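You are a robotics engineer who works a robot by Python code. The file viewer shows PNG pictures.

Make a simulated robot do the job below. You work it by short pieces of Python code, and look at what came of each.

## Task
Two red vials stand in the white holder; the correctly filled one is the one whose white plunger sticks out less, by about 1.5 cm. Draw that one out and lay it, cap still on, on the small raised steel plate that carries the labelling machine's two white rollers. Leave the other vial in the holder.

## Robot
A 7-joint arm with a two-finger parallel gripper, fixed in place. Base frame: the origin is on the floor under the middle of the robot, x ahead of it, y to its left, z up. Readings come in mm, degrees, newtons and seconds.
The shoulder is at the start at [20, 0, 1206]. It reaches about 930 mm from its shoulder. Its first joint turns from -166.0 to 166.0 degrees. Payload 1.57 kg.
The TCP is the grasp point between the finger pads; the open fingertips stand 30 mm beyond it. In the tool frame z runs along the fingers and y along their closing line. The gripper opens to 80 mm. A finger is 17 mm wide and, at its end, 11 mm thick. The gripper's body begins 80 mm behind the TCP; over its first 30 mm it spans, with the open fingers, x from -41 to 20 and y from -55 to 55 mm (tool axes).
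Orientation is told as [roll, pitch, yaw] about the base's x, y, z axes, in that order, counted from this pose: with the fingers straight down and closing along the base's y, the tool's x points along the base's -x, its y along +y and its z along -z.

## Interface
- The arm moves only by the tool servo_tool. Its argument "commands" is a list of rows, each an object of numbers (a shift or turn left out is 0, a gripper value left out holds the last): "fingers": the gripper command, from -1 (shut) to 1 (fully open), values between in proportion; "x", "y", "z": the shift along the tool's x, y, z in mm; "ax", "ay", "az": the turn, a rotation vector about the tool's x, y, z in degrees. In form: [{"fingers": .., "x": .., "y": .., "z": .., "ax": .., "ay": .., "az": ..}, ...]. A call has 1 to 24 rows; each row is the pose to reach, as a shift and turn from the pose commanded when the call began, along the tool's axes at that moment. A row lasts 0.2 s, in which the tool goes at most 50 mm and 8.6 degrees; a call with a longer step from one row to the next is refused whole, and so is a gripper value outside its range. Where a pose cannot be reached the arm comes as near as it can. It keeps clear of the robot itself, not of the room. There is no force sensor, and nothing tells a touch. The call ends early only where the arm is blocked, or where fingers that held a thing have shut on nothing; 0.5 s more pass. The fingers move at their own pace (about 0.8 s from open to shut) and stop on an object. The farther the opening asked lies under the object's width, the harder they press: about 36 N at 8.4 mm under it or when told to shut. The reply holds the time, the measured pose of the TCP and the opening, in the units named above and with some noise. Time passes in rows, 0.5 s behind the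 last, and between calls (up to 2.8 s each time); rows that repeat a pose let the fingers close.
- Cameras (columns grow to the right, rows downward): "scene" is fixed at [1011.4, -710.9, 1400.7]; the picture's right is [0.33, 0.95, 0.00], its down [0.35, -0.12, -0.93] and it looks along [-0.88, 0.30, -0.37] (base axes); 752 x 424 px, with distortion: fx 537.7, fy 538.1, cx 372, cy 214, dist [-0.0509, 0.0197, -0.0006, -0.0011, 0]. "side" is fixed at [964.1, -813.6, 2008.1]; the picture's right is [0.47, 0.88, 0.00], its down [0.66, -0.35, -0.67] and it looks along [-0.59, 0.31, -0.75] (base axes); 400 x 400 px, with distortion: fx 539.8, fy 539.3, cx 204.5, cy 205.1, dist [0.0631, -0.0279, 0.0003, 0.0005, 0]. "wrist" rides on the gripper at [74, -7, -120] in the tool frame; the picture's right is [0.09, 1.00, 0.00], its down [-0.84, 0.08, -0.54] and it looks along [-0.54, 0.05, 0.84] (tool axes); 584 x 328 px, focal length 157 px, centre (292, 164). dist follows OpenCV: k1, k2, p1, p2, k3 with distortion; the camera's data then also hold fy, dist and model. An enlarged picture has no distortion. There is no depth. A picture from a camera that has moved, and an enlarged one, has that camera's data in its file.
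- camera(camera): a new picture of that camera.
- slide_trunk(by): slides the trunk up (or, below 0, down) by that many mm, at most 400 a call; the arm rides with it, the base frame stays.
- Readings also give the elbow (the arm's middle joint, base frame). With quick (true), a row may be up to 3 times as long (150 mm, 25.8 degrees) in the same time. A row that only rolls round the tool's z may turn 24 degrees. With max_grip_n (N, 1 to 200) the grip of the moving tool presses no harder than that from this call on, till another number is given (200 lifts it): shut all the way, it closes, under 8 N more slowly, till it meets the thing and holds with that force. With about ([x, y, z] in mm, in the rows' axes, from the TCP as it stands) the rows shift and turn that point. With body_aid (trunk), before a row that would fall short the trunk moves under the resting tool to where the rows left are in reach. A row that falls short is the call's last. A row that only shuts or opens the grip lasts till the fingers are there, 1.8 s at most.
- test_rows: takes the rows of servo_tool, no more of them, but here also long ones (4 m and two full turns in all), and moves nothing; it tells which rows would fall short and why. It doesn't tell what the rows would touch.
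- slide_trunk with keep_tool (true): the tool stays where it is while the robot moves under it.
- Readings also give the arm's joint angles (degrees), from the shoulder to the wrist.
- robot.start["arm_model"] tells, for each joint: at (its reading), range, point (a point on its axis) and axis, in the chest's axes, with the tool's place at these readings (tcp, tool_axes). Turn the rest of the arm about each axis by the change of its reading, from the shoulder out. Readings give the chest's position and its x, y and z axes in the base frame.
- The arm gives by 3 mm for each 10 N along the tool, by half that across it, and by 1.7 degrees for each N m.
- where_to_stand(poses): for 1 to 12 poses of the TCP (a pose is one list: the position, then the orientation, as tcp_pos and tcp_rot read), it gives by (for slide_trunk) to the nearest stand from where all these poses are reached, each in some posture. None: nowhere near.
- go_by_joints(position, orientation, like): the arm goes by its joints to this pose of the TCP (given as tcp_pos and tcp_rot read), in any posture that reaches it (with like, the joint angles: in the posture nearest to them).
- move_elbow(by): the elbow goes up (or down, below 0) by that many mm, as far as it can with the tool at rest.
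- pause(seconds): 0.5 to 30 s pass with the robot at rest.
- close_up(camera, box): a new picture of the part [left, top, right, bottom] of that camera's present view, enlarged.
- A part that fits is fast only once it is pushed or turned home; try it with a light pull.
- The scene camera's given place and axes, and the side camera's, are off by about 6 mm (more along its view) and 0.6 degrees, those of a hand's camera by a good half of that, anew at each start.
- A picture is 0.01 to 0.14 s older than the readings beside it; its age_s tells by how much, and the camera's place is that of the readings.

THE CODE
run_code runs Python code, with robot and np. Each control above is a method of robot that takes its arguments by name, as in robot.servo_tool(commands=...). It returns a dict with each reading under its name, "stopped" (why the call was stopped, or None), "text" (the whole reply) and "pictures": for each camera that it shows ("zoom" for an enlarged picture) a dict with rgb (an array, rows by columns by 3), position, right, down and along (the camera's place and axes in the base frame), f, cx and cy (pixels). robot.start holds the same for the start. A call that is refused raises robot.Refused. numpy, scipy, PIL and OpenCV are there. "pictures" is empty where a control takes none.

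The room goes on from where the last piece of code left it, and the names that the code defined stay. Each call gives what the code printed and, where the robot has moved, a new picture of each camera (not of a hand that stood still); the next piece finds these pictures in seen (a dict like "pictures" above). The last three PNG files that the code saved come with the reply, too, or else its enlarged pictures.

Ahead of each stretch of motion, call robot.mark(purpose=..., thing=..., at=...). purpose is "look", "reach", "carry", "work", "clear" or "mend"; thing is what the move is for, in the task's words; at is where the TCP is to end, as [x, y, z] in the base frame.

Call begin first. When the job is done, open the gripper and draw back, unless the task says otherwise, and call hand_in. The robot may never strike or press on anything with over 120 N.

Request:
begin()

```text
The code runs in /workdir/runs/start0.
clock: 0.0
tcp_pos: [57.8, -401.6, 1301.8]
tcp_rot: [0.0, 0.0, 0.0]
finger_gap: 79.9
joint angles: [69.8, 5.1, -16.1, 96.7, 1.5, 78.3, -86.1]
elbow: [34.8, -62.2, 1564.0]
trunk travel left (down, up): [-386.0, 94.0]
chest position: [0.3, -0.6, 1204.7]
chest axes: [[1.0, 0.0, 0.0], [0.0, 1.0, 0.0], [0.0, 0.0, 1.0]]
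at 0 s; pictures: scene, wrist, side
```

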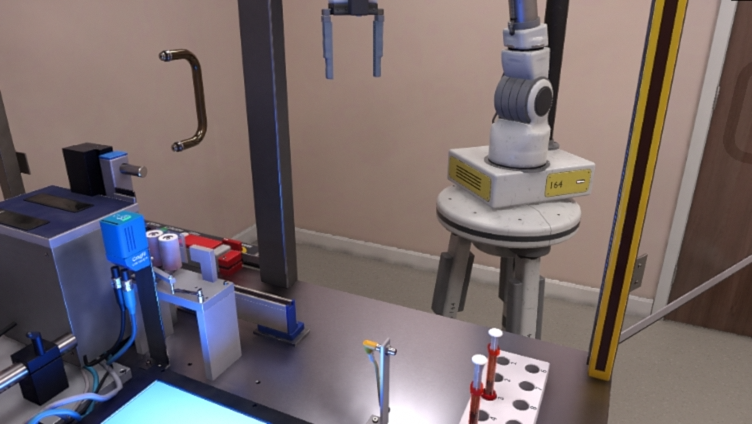

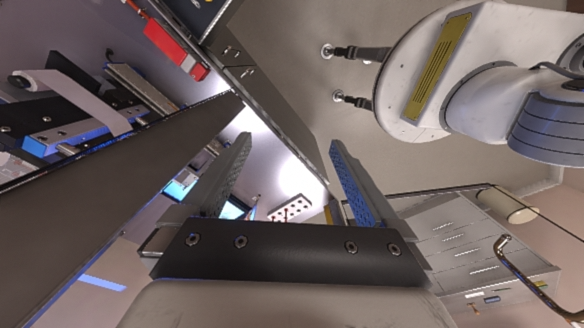

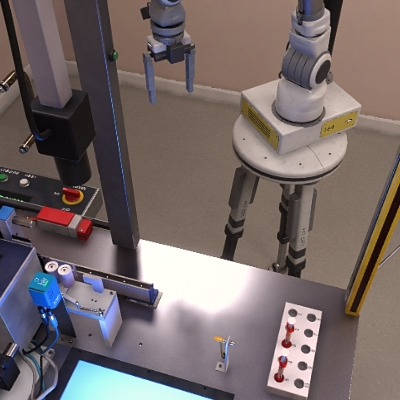

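```python
import json
from PIL import Image
print({k:v for k,v in robot.start.items() if k not in('pictures',)})
for k,p in robot.start['pictures'].items():
    print(k,{a:b for a,b in p.items() if a!='rgb'})
def cu(cam,box,name):
    r=robot.close_up(camera=cam,box=box)
    p=r['pictures']['zoom']
    Image.fromarray(p['rgb']).save(name+'.png')
    print(name,p['rgb'].shape,{a:b for a,b in p.items() if a!='rgb'})
    return p
z1=cu('scene',[430,310,582,424],'z1')
z2=cu('side',[245,295,345,400],'z2')
z3=cu('scene',[120,210,280,330],'z3')
```

```text
{'stopped': None, 'text': 'clock: 0.0\ntcp_pos: [57.8, -401.6, 1301.8]\ntcp_rot: [0.0, 0.0, 0.0]\nfinger_gap: 79.9\njoint angles: [69.8, 5.1, -16.1, 96.7, 1.5, 78.3, -86.1]\nelbow: [34.8, -62.2, 1564.0]\ntrunk travel left (down, up): [-386.0, 94.0]\nchest position: [0.3, -0.6, 1204.7]\nchest axes: [[1.0, 0.0, 0.0], [0.0, 1.0, 0.0], [0.0, 0.0, 1.0]]', 'clock': 0.0, 'tcp_pos': [57.8, -401.6, 1301.8], 'tcp_rot': [0.0, 0.0, 0.0], 'finger_gap': 79.9, 'joint angles': [69.8, 5.1, -16.1, 96.7, 1.5, 78.3, -86.1], 'elbow': [34.8, -62.2, 1564.0], 'trunk travel left (down, up)': [-386.0, 94.0], 'chest position': [0.3, -0.6, 1204.7], 'chest axes': [[1.0, 0.0, 0.0], [0.0, 1.0, 0.0], [0.0, 0.0, 1.0]], 'arm_model': {'at': [69.79, 5.13, -16.11, 96.74, 1.46, 78.34, -86.13], 'range': [[-164.0, 164.0], [-84.0, 118.0], [-147.0, 147.0], [2.0, 147.0], [-164.0, 164.0], [-115.0, 115.0], [-172.0, 172.0]], 'point': [[20.0, 0.0, -140.0], [20.0, 0.0, 0.0], [23.3, -9.1, 107.6], [33.5, -64.2, 355.6], [42.1, -177.4, 367.1], [57.3, -403.3, 320.3], [57.4, -403.3, 250.3]], 'axis': [[0.0, 0.0, -1.0], [0.9384, 0.3455, 0.0], [0.0309, -0.0839, 0.996], [0.9971, 0.0726, -0.0248], [0.0661, -0.9771, -0.2022], [0.9977, 0.0675, 0.0001], [0.0001, 0.0001, -1.0]], 'slides':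 [False, False, False, False, False, False, False], 'tcp': [57.4, -403.2, 95.3], 'tool_axes': [[-1.0, 0.0, -0.0001], [0.0, 1.0, 0.0001], [0.0001, 0.0001, -1.0]]}}
scene {'position': array([1011.4, -710.9, 1400.7]), 'right': array([0.3265, 0.9452, 0.    ]), 'down': array([ 0.3517, -0.1215, -0.9282]), 'along': array([-0.8773,  0.3031, -0.3721]), 'f': 537.7, 'cx': 372.0, 'cy': 214.0, 'fy': 538.1, 'dist': array([-0.0509,  0.0197, -0.0006, -0.0011,  0.    ]), 'model': 'radial', 'age_s': 0.025}
wrist {'position': array([ -17. , -409.5, 1420.4]), 'right': array([-9.140e-02,  9.959e-01,  3.000e-04]), 'down': array([0.837 , 0.0767, 0.5419]), 'along': array([ 0.5395,  0.0498, -0.8404]), 'f': 156.8, 'cx': 292.0, 'cy': 164.0, 'age_s': 0.042}
side {'position': array([ 964.1, -813.6, 2008.1]), 'right': array([0.4714, 0.8819, 0.    ]), 'down': array([ 0.6578, -0.3516, -0.6661]), 'along': array([-0.5875,  0.314 , -0.7458]), 'f': 539.8, 'cx': 204.5, 'cy': 205.1, 'fy': 539.3, 'dist': array([ 0.0631, -0.0279,  0.0003,  0.0005,  0.    ]), 'model': 'radial', 'age_s': 0.05}
z1 (421, 752, 3) {'position': array([1011.4, -710.9, 1400.7]), 'right': array([0.3265, 0.9452, 0.    ]), 'down': array([ 0.3517, -0.1215, -0.9282]), 'along': array([-0.8773,  0.3031, -0.3721]), 'f': 1933.3, 'cx': -112.5, 'cy': -346.1, 'age_s': 0.025}
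z2 (400, 400, 3) {'position': array([ 964.1, -813.6, 2008.1]), 'right': array([0.4714, 0.8819, 0.    ]), 'down': array([ 0.6578, -0.3516, -0.6661]), 'along': array([-0.5875,  0.314 , -0.7458]), 'f': 2074.9, 'cx': -145.7, 'cy': -343.7, 'age_s': 0.05}
z3 (421, 752, 3) {'position': array([1011.4, -710.9, 1400.7]), 'right': array([0.3265, 0.9452, 0.    ]), 'down': array([ 0.3517, -0.1215, -0.9282]), 'along': array([-0.8773,  0.3031, -0.3721]), 'f': 1863.2, 'cx': 976.9, 'cy': 13.7, 'age_s': 0.025}
at 0 s; pictures: z1.png, z2.png, z3.png
```

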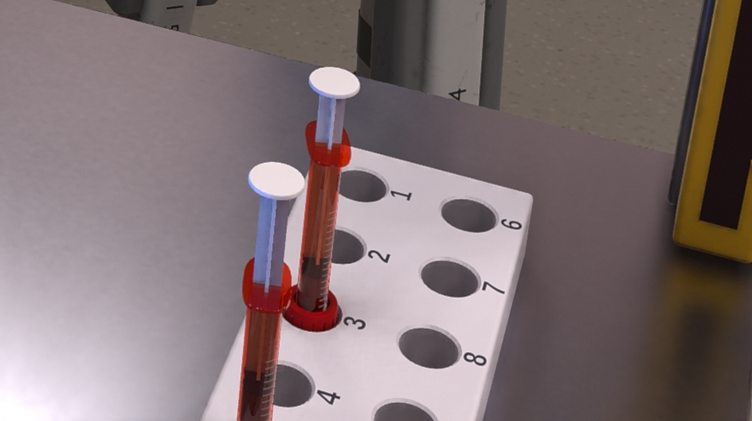

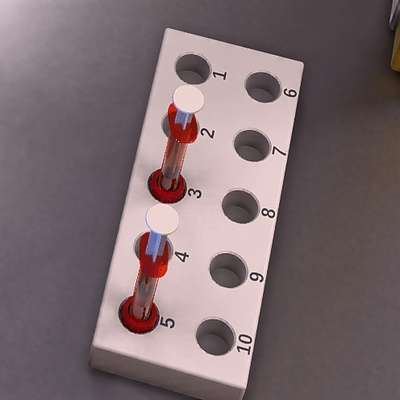

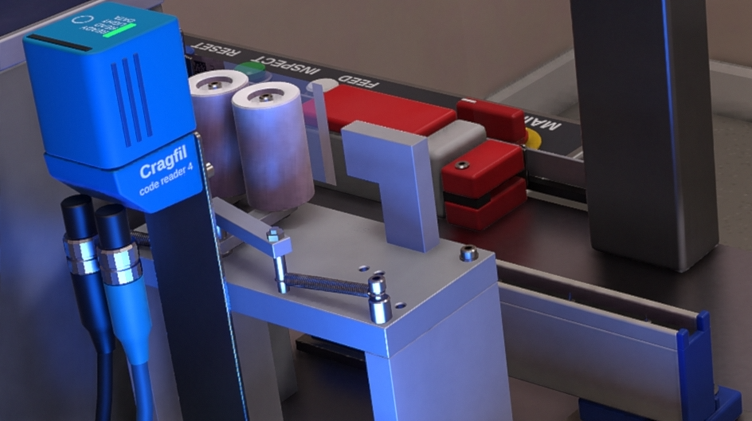

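```python
z4=cu('side',[25,245,135,355],'z4')
z5=cu('scene',[130,225,255,310],'z5')
z6=cu('side',[0,190,210,400],'z6')
for n in ['z4','z6']:
    Image.open(n+'.png').resize((1000,1000),Image.LANCZOS).save(n+'.png')
```

```text
z4 (400, 400, 3) {'position': array([ 964.1, -813.6, 2008.1]), 'right': array([0.4714, 0.8819, 0.    ]), 'down': array([ 0.6578, -0.3516, -0.6661]), 'along': array([-0.5875,  0.314 , -0.7458]), 'f': 1970.4, 'cx': 651.6, 'cy': -144.8, 'age_s': 0.05}
z5 (421, 752, 3) {'position': array([1011.4, -710.9, 1400.7]), 'right': array([0.3265, 0.9452, 0.    ]), 'down': array([ 0.3517, -0.1215, -0.9282]), 'along': array([-0.8773,  0.3031, -0.3721]), 'f': 2631.8, 'cx': 1260.8, 'cy': -54.1, 'age_s': 0.025}
z6 (400, 400, 3) {'position': array([ 964.1, -813.6, 2008.1]), 'right': array([0.4714, 0.8819, 0.    ]), 'down': array([ 0.6578, -0.3516, -0.6661]), 'along': array([-0.5875,  0.314 , -0.7458]), 'f': 1035.0, 'cx': 389.2, 'cy': 28.8, 'age_s': 0.05}
at 0 s; pictures: z5.png, z4.png, z6.png
```

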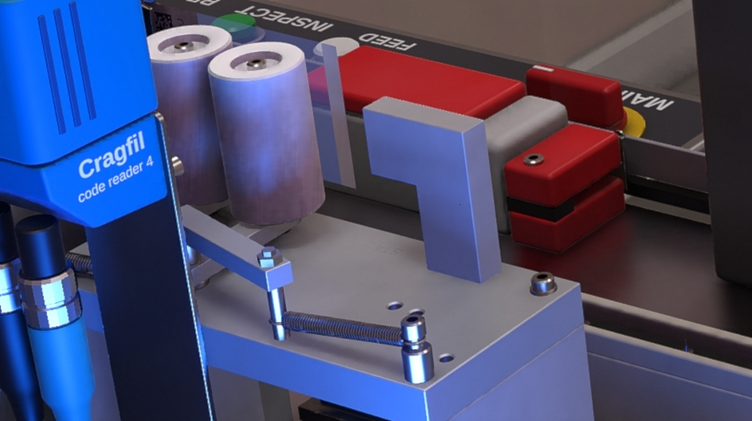

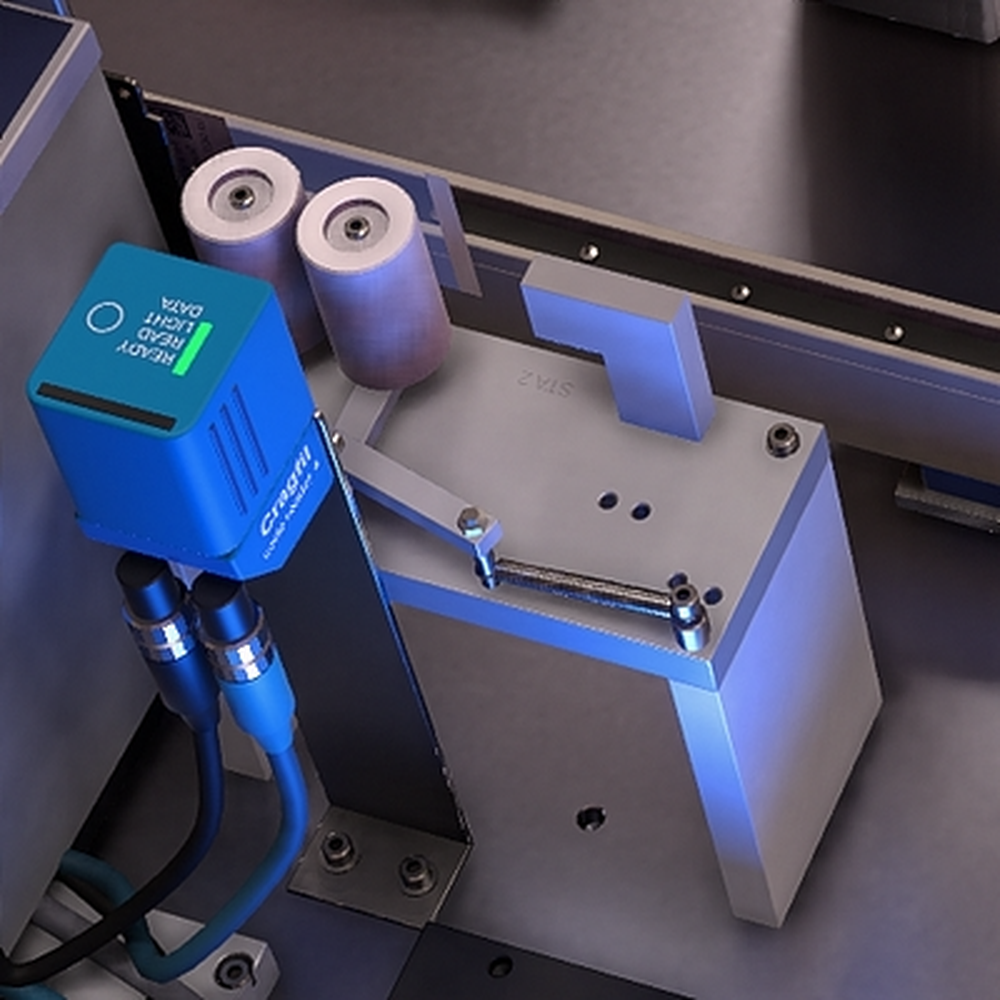

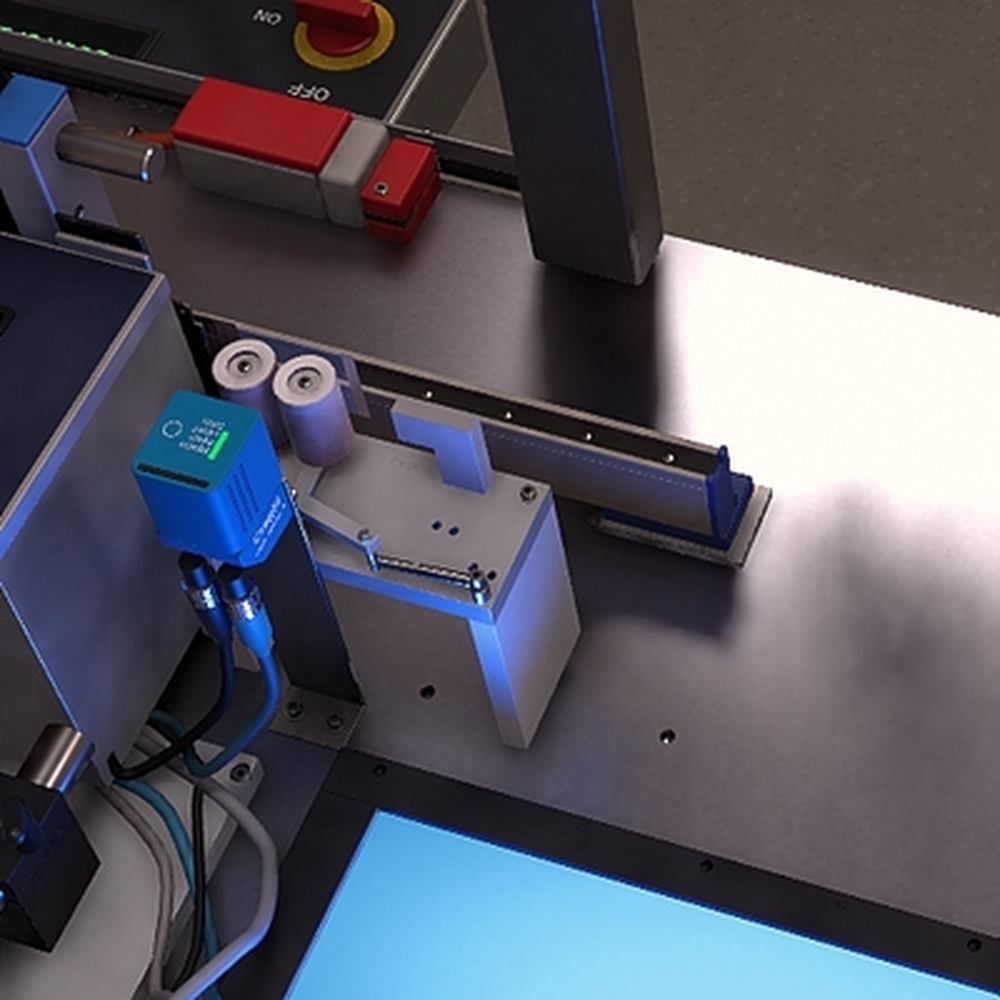

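```python
import cv2
np.set_printoptions(precision=1,suppress=True,linewidth=160)
def ray(p,u,v):
    fy=p.get('fy',p['f'])
    if 'dist' in p and p['dist'] is not None:
        K=np.array([[p['f'],0,p['cx']],[0,fy,p['cy']],[0,0,1]])
        x,y=cv2.undistortPoints(np.array([[[u,v]]],float),K,np.array(p['dist'],float))[0,0]
    else:
        x=(u-p['cx'])/p['f'];y=(v-p['cy'])/fy
    d=x*np.array(p['right'])+y*np.array(p['down'])+np.array(p['along'])
    return np.array(p['position'],float),d/np.linalg.norm(d)
def tri(*obs):
    A=np.zeros((3,3));b=np.zeros(3);rs=[]
    for p,u,v in obs:
        o,d=ray(p,u,v);M=np.eye(3)-np.outer(d,d);A+=M;b+=M@o;rs.append((o,M))
    X=np.linalg.solve(A,b)
    return X,np.array([np.linalg.norm(M@(X-o)) for o,M in rs])
def proj(p,X):
    X=np.atleast_2d(X)-np.array(p['position'])
    x=X@p['right'];y=X@p['down'];z=X@p['along']
    x=x/z;y=y/z
    if 'dist' in p and p['dist'] is not None:
        k1,k2,p1,p2,k3=p['dist'];r2=x*x+y*y;f=1+k1*r2+k2*r2**2+k3*r2**3
        x,y=x*f+2*p1*x*y+p2*(r2+2*x*x),y*f+p1*(r2+2*y*y)+2*p2*x*y
    return np.stack([p['cx']+p['f']*x,p['cy']+p.get('fy',p['f'])*y],1)
def onz(p,u,v,z):
    o,d=ray(p,u,v);return o+d*(z-o[2])/d[2]
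S=robot.start['pictures']
pairs={'top3':((z1,334.5,82),(z2,188.5,99)),
'top5':((z1,276.5,179.5),(z2,162.5,218)),
'h1':((z1,361,186),(z2,192.5,69)),
'h6':((z1,468.5,216),(z2,262.5,87)),
'h7':((z1,449.5,278),(z2,251.5,145)),
'h8':((z1,429,348),(z2,240,205.5)),
'h3':((z1,312,314),(z2,167,188)),
'corner6':((z1,533,194),(z2,303,62)),
'fl3':((z1,328,142),(z2,182,124)),
'fl5':((z1,267,283),(z2,154,258)),
'plate_near':((z5,425,390),(z4,713/2.5,660/2.5)),
'plate_right':((z5,580,284),(z4,824/2.5,424/2.5)),
'holeA':((z5,395,306),(z4,607/2.5,499/2.5)),
'holeC':((z5,446,358),(z4,712/2.5,595/2.5)),
'screw':((z5,543,277),(z4,783/2.5,435/2.5)),
'post':((z5,413,320),(z4,683/2.5,594/2.5)),
'nut':((z5,269,251),(z4,472/2.5,518/2.5)),
'roller1':((z5,257,60),(z4,357/2.5,222/2.5)),
'roller2':((z5,183,43),(z4,241/2.5,192/2.5)),
'Ltop_a':((z5,364,108),(z4,522/2.5,283/2.5)),
'Ltop_b':((z5,464,133),(z4,673/2.5,321/2.5)),
'Ltop_c':((z5,484,120),(z4,688/2.5,291/2.5)),
'Lbot_b':((z5,481,283),(z4,699/2.5,441/2.5)),
'Lbot_a':((z5,428,268),(z4,621/2.5,419/2.5)),
}
P={}
for k,o in pairs.items():
    X,e=tri(*o);P[k]=X;print(k,X,e)
```

```text
top3 [ 558.3 -399.3 1038.9] [1.7 1.7]
top5 [ 614.1 -454.2 1054. ] [1.1 1.1]
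h1 [ 504.2 -346.1  945.9] [1.6 1.6]
h6 [ 532.8 -317.8  946.1] [2.3 2.3]
h7 [ 561.1 -345.7  947.9] [2.1 2.1]
h8 [ 589.  -373.   948.4] [1.8 1.8]
h3 [ 561.5 -401.9  948.2] [0.9 0.9]
corner6 [ 530.4 -287.7  946.6] [2.6 2.6]
fl3 [ 560.2 -401.2 1017.3] [1.3 1.3]
fl5 [ 618.6 -457.6 1021.6] [0.7 0.7]
plate_near [ 368.3 -725.8 1031.2] [2.7 2.7]
plate_right [ 321.9 -680.8 1030.7] [2.3 2.3]
holeA [ 316.4 -731.8 1029.8] [2.8 2.8]
holeC [ 352.2 -719.8 1030.7] [2.8 2.8]
screw [ 323.3 -690.8 1035.5] [2.4 2.4]
post [ 359.5 -726.8 1047.7] [2.9 2.9]
nut [ 324.4 -762.1 1056.6] [3.1 3.1]
roller1 [ 256.9 -761.3 1084.9] [2.5 2.5]
roller2 [ 236.1 -782.  1084.6] [2.4 2.4]
Ltop_a [ 285.5 -733.2 1077.9] [2.5 2.5]
Ltop_b [ 311.4 -707.  1077.9] [2.2 2.2]
Ltop_c [ 305.8 -701.1 1078.4] [2.2 2.2]
Lbot_b [ 312.5 -707.8 1030.8] [2.6 2.6]
Lbot_a [ 298.2 -721.7 1030.7] [2.6 2.6]
at 0 s; pictures: none, as the robot has not moved
```

```python
def big(p,name,s=2):
    im=Image.fromarray(p['rgb']);im.resize((int(im.width*s),int(im.height*s)),Image.LANCZOS).save(name+'.png')
big(S['scene'],'a',2);big(S['side'],'b',3);big(S['wrist'],'c',2.6)
```

```text
at 0 s; pictures: a.png, b.png, c.png
```

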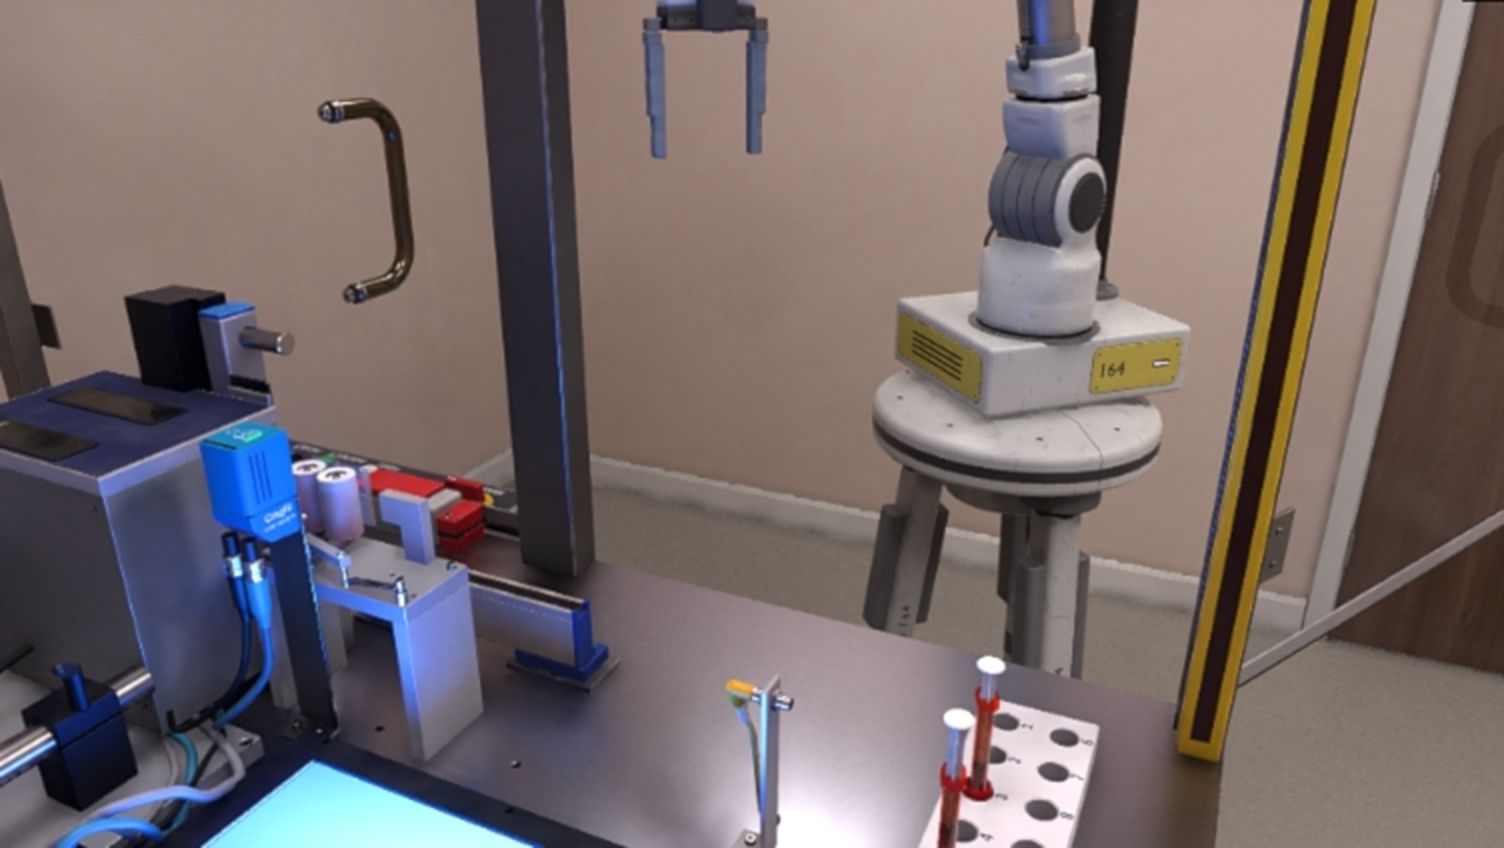

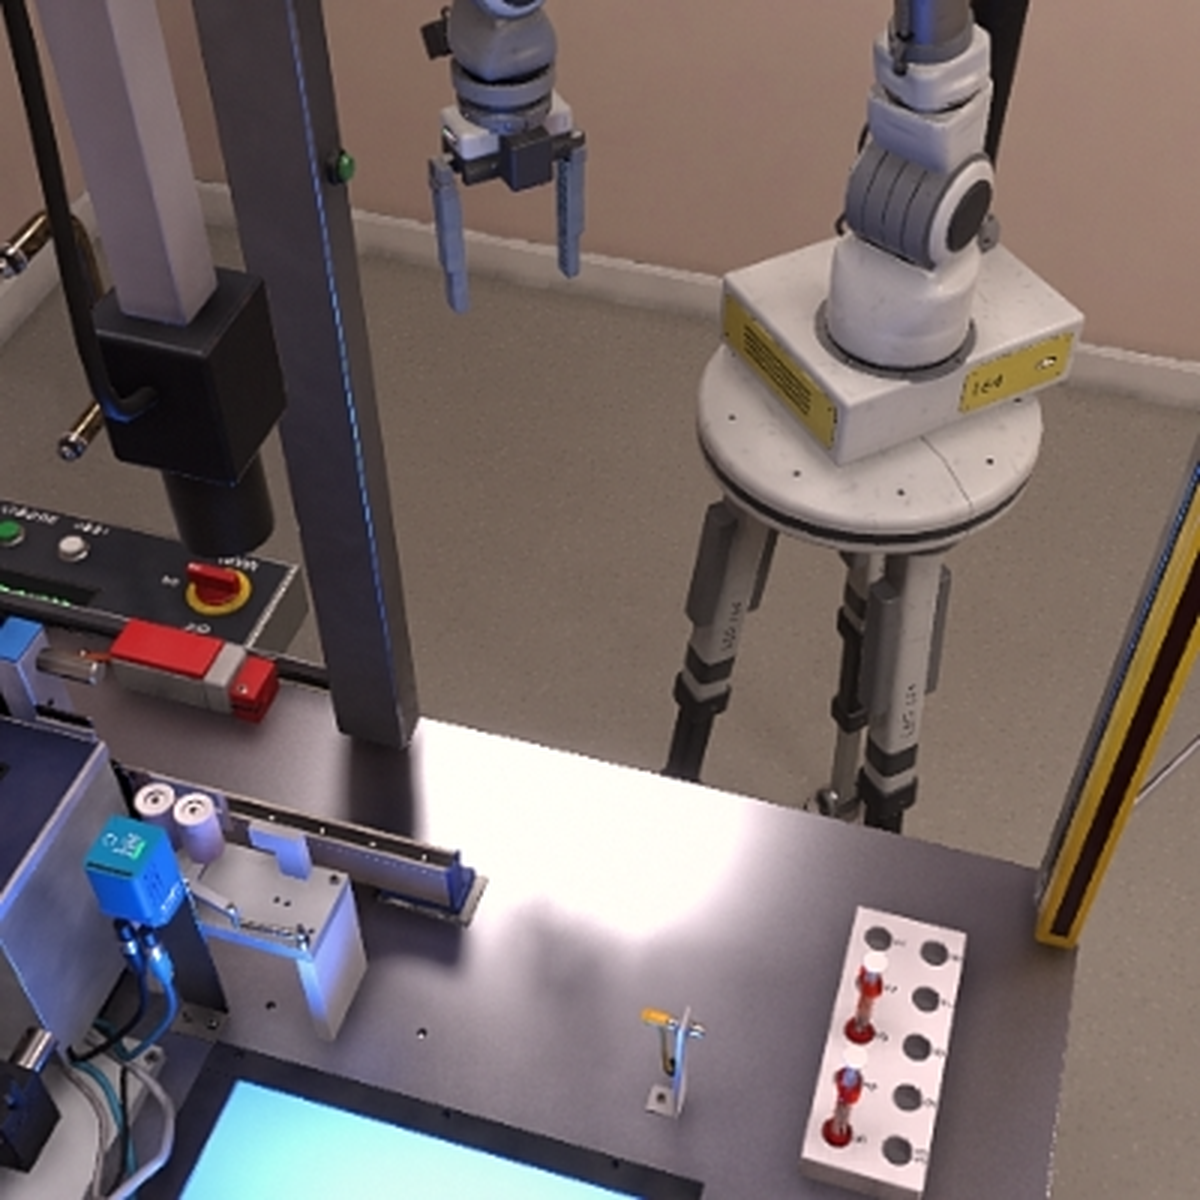

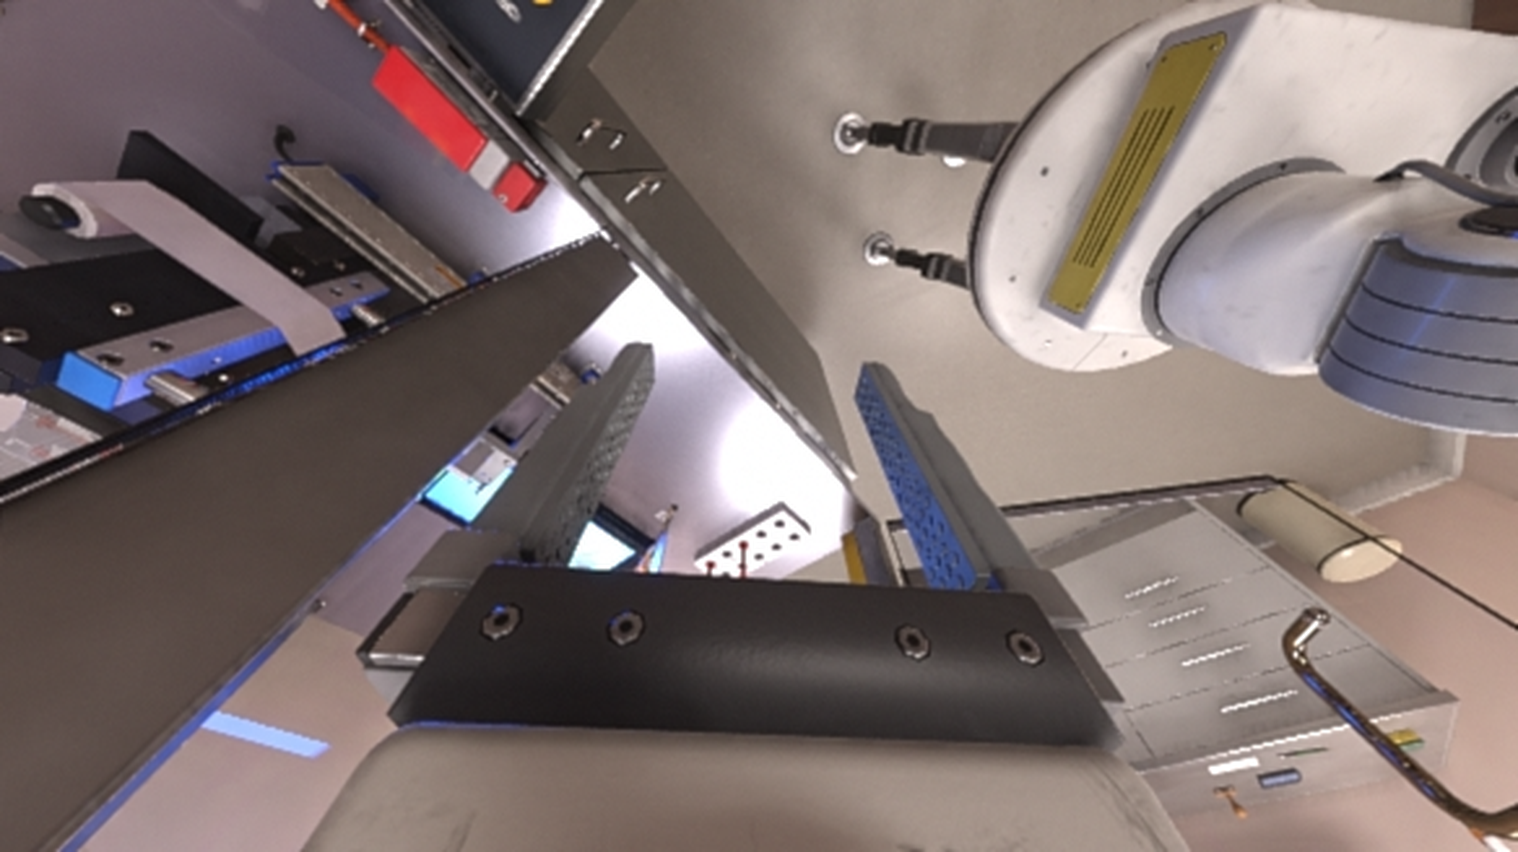

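```python
U=np.array([1,1,0])/2**.5; W=np.array([1,-1,0])/2**.5; Z=np.array([0,0,1.])
def m(X): X=np.array(X);return np.stack([X@U,X@W,X@Z],-1)
def b(u,w,z): return u*U+w*W+z*Z
sc,sd,wr=S['scene'],S['side'],S['wrist']
pr={'post_bot_front':((sc,577/2,575/2),(sd,404/3,747/3)),
'post_bot_left':((sc,522/2,563/2),(sd,340/3,733/3)),
'post_bot_back':((sc,595/2,560/2),(sd,420/3,718/3)),
'yellow_bot_l':((sc,1178/2,752/2),(sd,1038/3,940/3)),
'yellow_bot_r':((sc,1219/2,761/2),(sd,1076/3,948/3)),
'sensor_top':((sc,778/2,678/2),(sd,690/3,1007/3)),
'sensor_or':((sc,728/2,686/2),(sd,643/3,1014/3)),
'box_corner':((sc,275/2,408/2),(sd,104/3,742/3)),
'leg_bot':((sc,424/2,760/2),(sd,332/3,1040/3)),
'tablehole':((sc,516/2,764/2),(sd,421/3,1033/3)),
'rail_end':((sc,587/2,599/2),(sd,457/3,851/3)),
'handle_top':((sc,328/2,111/2),(sd,8/3,265/3)),
'handle_bot':((sc,353/2,293/2),(sd,70/3,449/3)),
'rod':((sc,287/2,343/2),(sd,97/3,671/3)),
'reader_top_near':((z3,95,58),(z4,185/2.5,438/2.5)),
'reader_top_right':((z3,178,17),(z4,275/2.5,285/2.5)),
'reader_top_left':((z3,22,38),(z4,27/2.5,397/2.5)),
}
for k,o in pr.items():
    X,e=tri(*o);P[k]=X
for k in P: print(k,P[k],m(P[k]))
print('shoulder',m([20,0,1206]),'tcp',m(robot.start['tcp_pos']),'cams',m(sc['position']),m(sd['position']))
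for z in [1400,1450,1500,1550,1600,1650]:
    print(z,m(onz(sd,225/3,540/3,z)), proj(sc,onz(sd,225/3,540/3,z)))
print(m(onz(sd,241/3,1080/3,925)))
```

```text
top3 [ 558.3 -399.3 1038.9] [ 112.4  677.1 1038.9]
top5 [ 614.1 -454.2 1054. ] [ 113.   755.4 1054. ]
h1 [ 504.2 -346.1  945.9] [111.8 601.2 945.9]
h6 [ 532.8 -317.8  946.1] [152.  601.5 946.1]
h7 [ 561.1 -345.7  947.9] [152.3 641.2 947.9]
h8 [ 589.  -373.   948.4] [152.8 680.2 948.4]
h3 [ 561.5 -401.9  948.2] [112.8 681.2 948.2]
corner6 [ 530.4 -287.7  946.6] [171.6 578.5 946.6]
fl3 [ 560.2 -401.2 1017.3] [ 112.5  679.9 1017.3]
fl5 [ 618.6 -457.6 1021.6] [ 113.8  761.  1021.6]
plate_near [ 368.3 -725.8 1031.2] [-252.8  773.6 1031.2]
plate_right [ 321.9 -680.8 1030.7] [-253.8  709.  1030.7]
holeA [ 316.4 -731.8 1029.8] [-293.8  741.2 1029.8]
holeC [ 352.2 -719.8 1030.7] [-259.9  758.  1030.7]
screw [ 323.3 -690.8 1035.5] [-259.9  717.1 1035.5]
post [ 359.5 -726.8 1047.7] [-259.7  768.2 1047.7]
nut [ 324.4 -762.1 1056.6] [-309.5  768.3 1056.6]
roller1 [ 256.9 -761.3 1084.9] [-356.6  720.  1084.9]
roller2 [ 236.1 -782.  1084.6] [-386.   719.9 1084.6]
Ltop_a [ 285.5 -733.2 1077.9] [-316.6  720.3 1077.9]
Ltop_b [ 311.4 -707.  1077.9] [-279.7  720.1 1077.9]
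Ltop_c [ 305.8 -701.1 1078.4] [-279.6  712.  1078.4]
Lbot_b [ 312.5 -707.8 1030.8] [-279.5  721.5 1030.8]
Lbot_a [ 298.2 -721.7 1030.7] [-299.5  721.2 1030.7]
post_bot_front [ 147.6 -576.1  910.4] [-303.   511.8  910.4]
post_bot_left [ 107.8 -619.3  910.1] [-361.7  514.2  910.1]
post_bot_back [ 126.  -553.4  911.1] [-302.2  480.4  911.1]
yellow_bot_l [ 550.5 -232.8  924.3] [224.6 553.9 924.3]
yellow_bot_r [ 568.8 -212.8  924.9] [251.8 552.7 924.9]
sensor_top [ 529.5 -524.1 1039.5] [   3.9  745.  1039.5]
sensor_or [ 515.3 -550.4 1030.3] [ -24.9  753.6 1030.3]
box_corner [ 203.2 -799.6 1121.1] [-421.7  709.  1121.1]
leg_bot [ 369.6 -727.3  909.9] [-253.   775.6  909.9]
tablehole [ 396.8 -667.7  912.1] [-191.5  752.7  912.1]
rail_end [ 308.3 -594.9  979.9] [-202.6  638.7  979.9]
handle_top [ -88.2 -740.4 1305.5] [-585.9  461.2 1305.5]
handle_bot [ -85.8 -740.5 1131.8] [-584.2  462.9 1131.8]
rod [ 176.9 -786.7 1162.1] [-431.2  681.4 1162.1]
reader_top_near [ 333.1 -811.9 1138.7] [-338.6  809.6 1138.7]
reader_top_right [ 307.4 -784.5 1141.4] [-337.4  772.1 1141.4]
reader_top_left [ 309.1 -837.9 1140.5] [-373.9  811.  1140.5]
shoulder [  14.1   14.1 1206. ] tcp [-243.1  324.8 1301.8] cams [ 212.5 1217.9 1400.7] [ 106.4 1257.  2008.1]
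1400 [-261.3  745.7 1400. ] [[173.2   1.5]]
1450 [-231.   787.7 1450. ] [[157.8 -52.3]]
1500 [-200.8  829.8 1500. ] [[ 138.2 -121. ]]
1550 [-170.6  871.8 1550. ] [[ 111.9 -212.4]]
1600 [-140.3  913.8 1600. ] [[  73.4 -343. ]]
1650 [-110.1  955.9 1650. ] [[   2.4 -566.8]]
[-298.9  831.2  925. ]
at 0 s; pictures: none, as the robot has not moved
```

```python
z7=cu('scene',[455,325,535,405],'z7')
z8=cu('side',[257,310,324,390],'z8')
z9=cu('wrist',[255,185,325,230],'z9')
big(z7,'z7',2);big(z8,'z8',2.5);big(z9,'z9',2)
```

```text
z7 (421, 752, 3) {'position': array([1011.4, -710.9, 1400.7]), 'right': array([0.3, 0.9, 0. ]), 'down': array([ 0.4, -0.1, -0.9]), 'along': array([-0.9,  0.3, -0.4]), 'f': 2765.4, 'cx': -262.9, 'cy': -572.7, 'age_s': 0.025}
z8 (400, 400, 3) {'position': array([ 964.1, -813.6, 2008.1]), 'right': array([0.5, 0.9, 0. ]), 'down': array([ 0.7, -0.4, -0.7]), 'along': array([-0.6,  0.3, -0.7]), 'f': 2724.2, 'cx': -231.3, 'cy': -527.0, 'age_s': 0.05}
z9 (328, 584, 3) {'position': array([ -17. , -409.5, 1420.4]), 'right': array([-0.1,  1. ,  0. ]), 'down': array([0.8, 0.1, 0.5]), 'along': array([ 0.5,  0. , -0.8]), 'f': 1143.0, 'cx': 306.6, 'cy': -153.1, 'age_s': 0.042}
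at 0 s; pictures: z7.png, z8.png, z9.png
```

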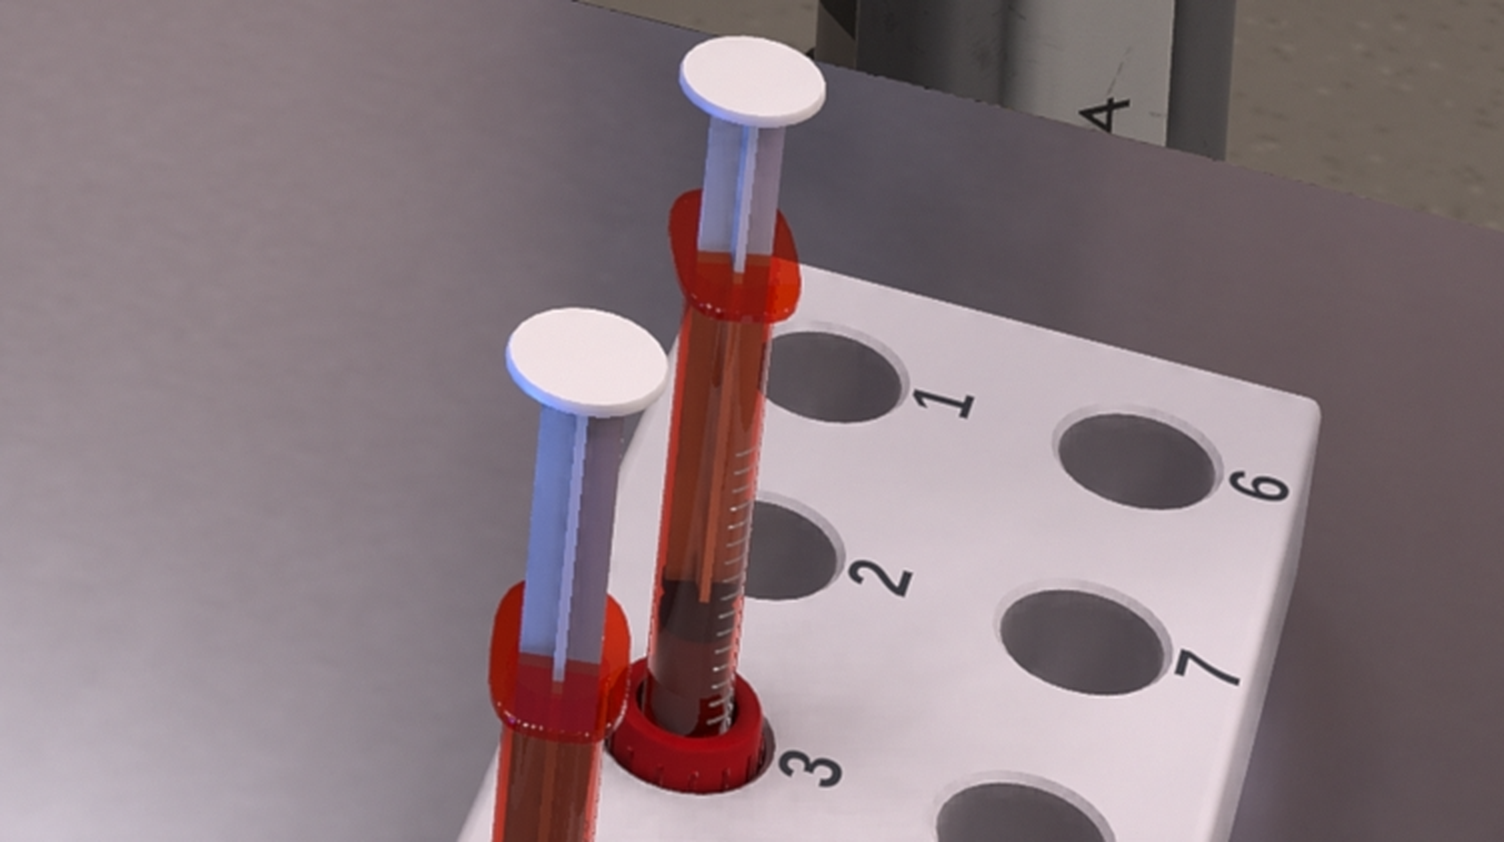

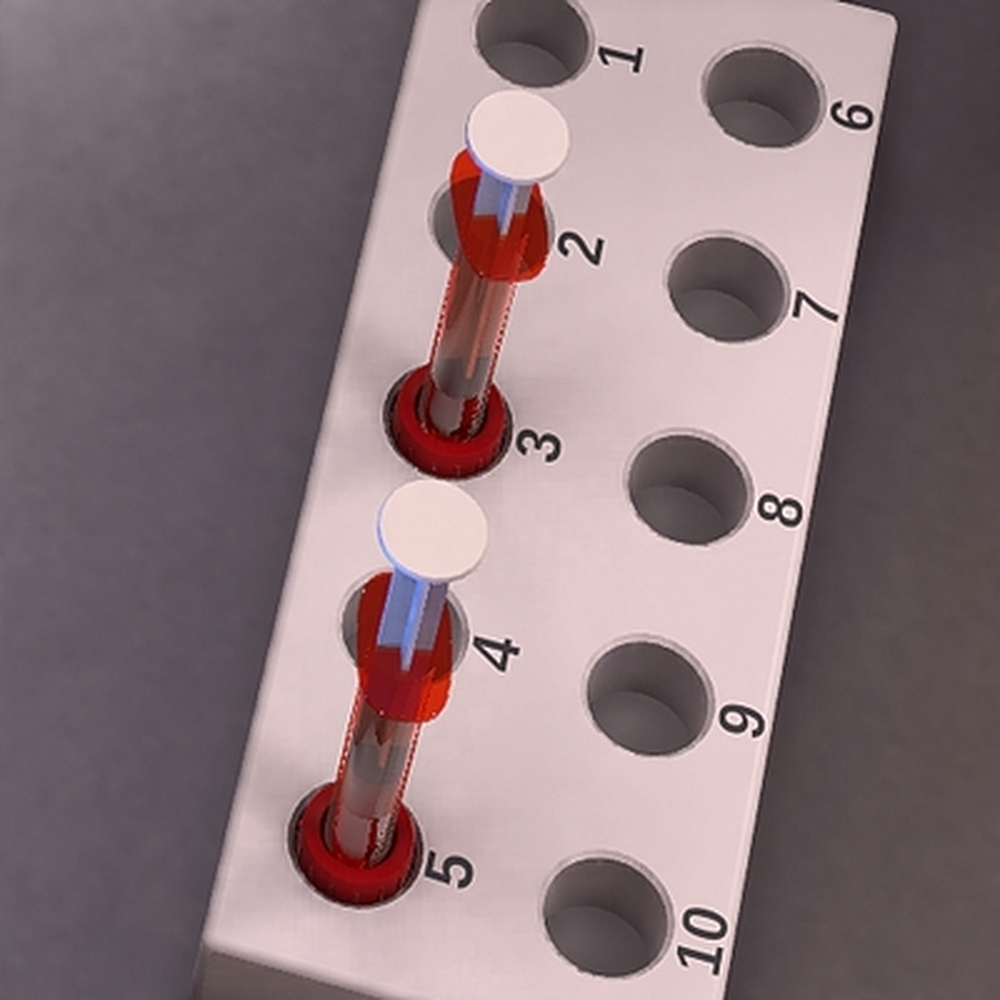

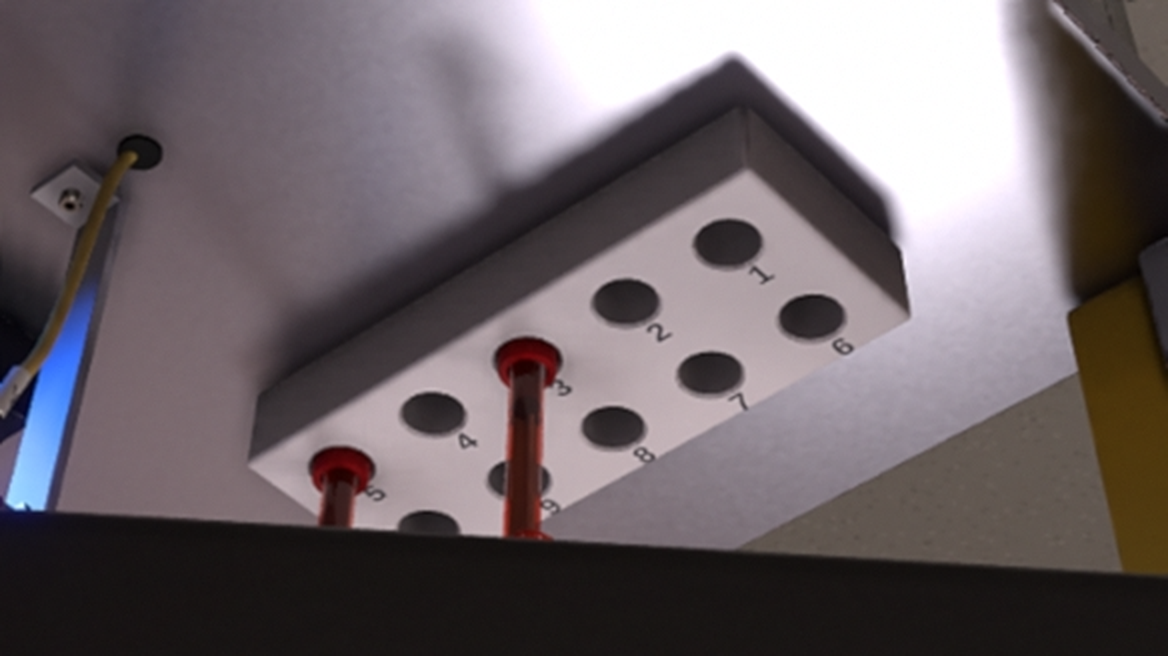

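```python
from PIL import ImageDraw
def rect(p,z,ur,wr_,s=7,name=None):
    us=np.arange(ur[0],ur[1],1/s);ws=np.arange(wr_[0],wr_[1],1/s)
    uu,ww=np.meshgrid(us,ws)
    X=uu.reshape(-1,1)*U+ww.reshape(-1,1)*W+z*Z
    q=proj(p,X).astype(np.float32)
    im=cv2.remap(p['rgb'],q[:,0].reshape(uu.shape),q[:,1].reshape(uu.shape),cv2.INTER_CUBIC)
    im=Image.fromarray(im);d=ImageDraw.Draw(im,'RGBA')
    for u in range(int(np.ceil(ur[0]/10)*10),ur[1],10):
        d.line([((u-ur[0])*s,0),((u-ur[0])*s,im.height)],fill=(255,255,0,60));d.text(((u-ur[0])*s+2,2),str(u),fill='yellow')
    for w in range(int(np.ceil(wr_[0]/10)*10),wr_[1],10):
        d.line([(0,(w-wr_[0])*s),(im.width,(w-wr_[0])*s)],fill=(255,255,0,60));d.text((2,(w-wr_[0])*s+2),str(w),fill='yellow')
    if name: im.save(name+'.png')
    return im
z10=cu('side',[52,258,120,326],'z10')
z11=cu('scene',[300,0,410,90],'z11')
z12=cu('wrist',[150,130,250,205],'z12')
rect(z10,1030.7,(-400,-230),(680,800),8,'r1')
big(z11,'z11',2);big(z12,'z12',2.5)
```

```text
z10 (400, 400, 3) {'position': array([ 964.1, -813.6, 2008.1]), 'right': array([0.5, 0.9, 0. ]), 'down': array([ 0.7, -0.4, -0.7]), 'along': array([-0.6,  0.3, -0.7]), 'f': 3184.3, 'cx': 895.6, 'cy': -310.7, 'age_s': 0.05}
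z11 (421, 752, 3) {'position': array([1011.4, -710.9, 1400.7]), 'right': array([0.3, 0.9, 0. ]), 'down': array([ 0.4, -0.1, -0.9]), 'along': array([-0.9,  0.3, -0.4]), 'f': 2478.6, 'cx': 454.5, 'cy': 993.0, 'age_s': 0.025}
z12 (328, 584, 3) {'position': array([ -17. , -409.5, 1420.4]), 'right': array([-0.1,  1. ,  0. ]), 'down': array([0.8, 0.1, 0.5]), 'along': array([ 0.5,  0. , -0.8]), 'f': 685.8, 'cx': 694.3, 'cy': 148.7, 'age_s': 0.042}
at 0 s; pictures: r1.png, z11.png, z12.png
```

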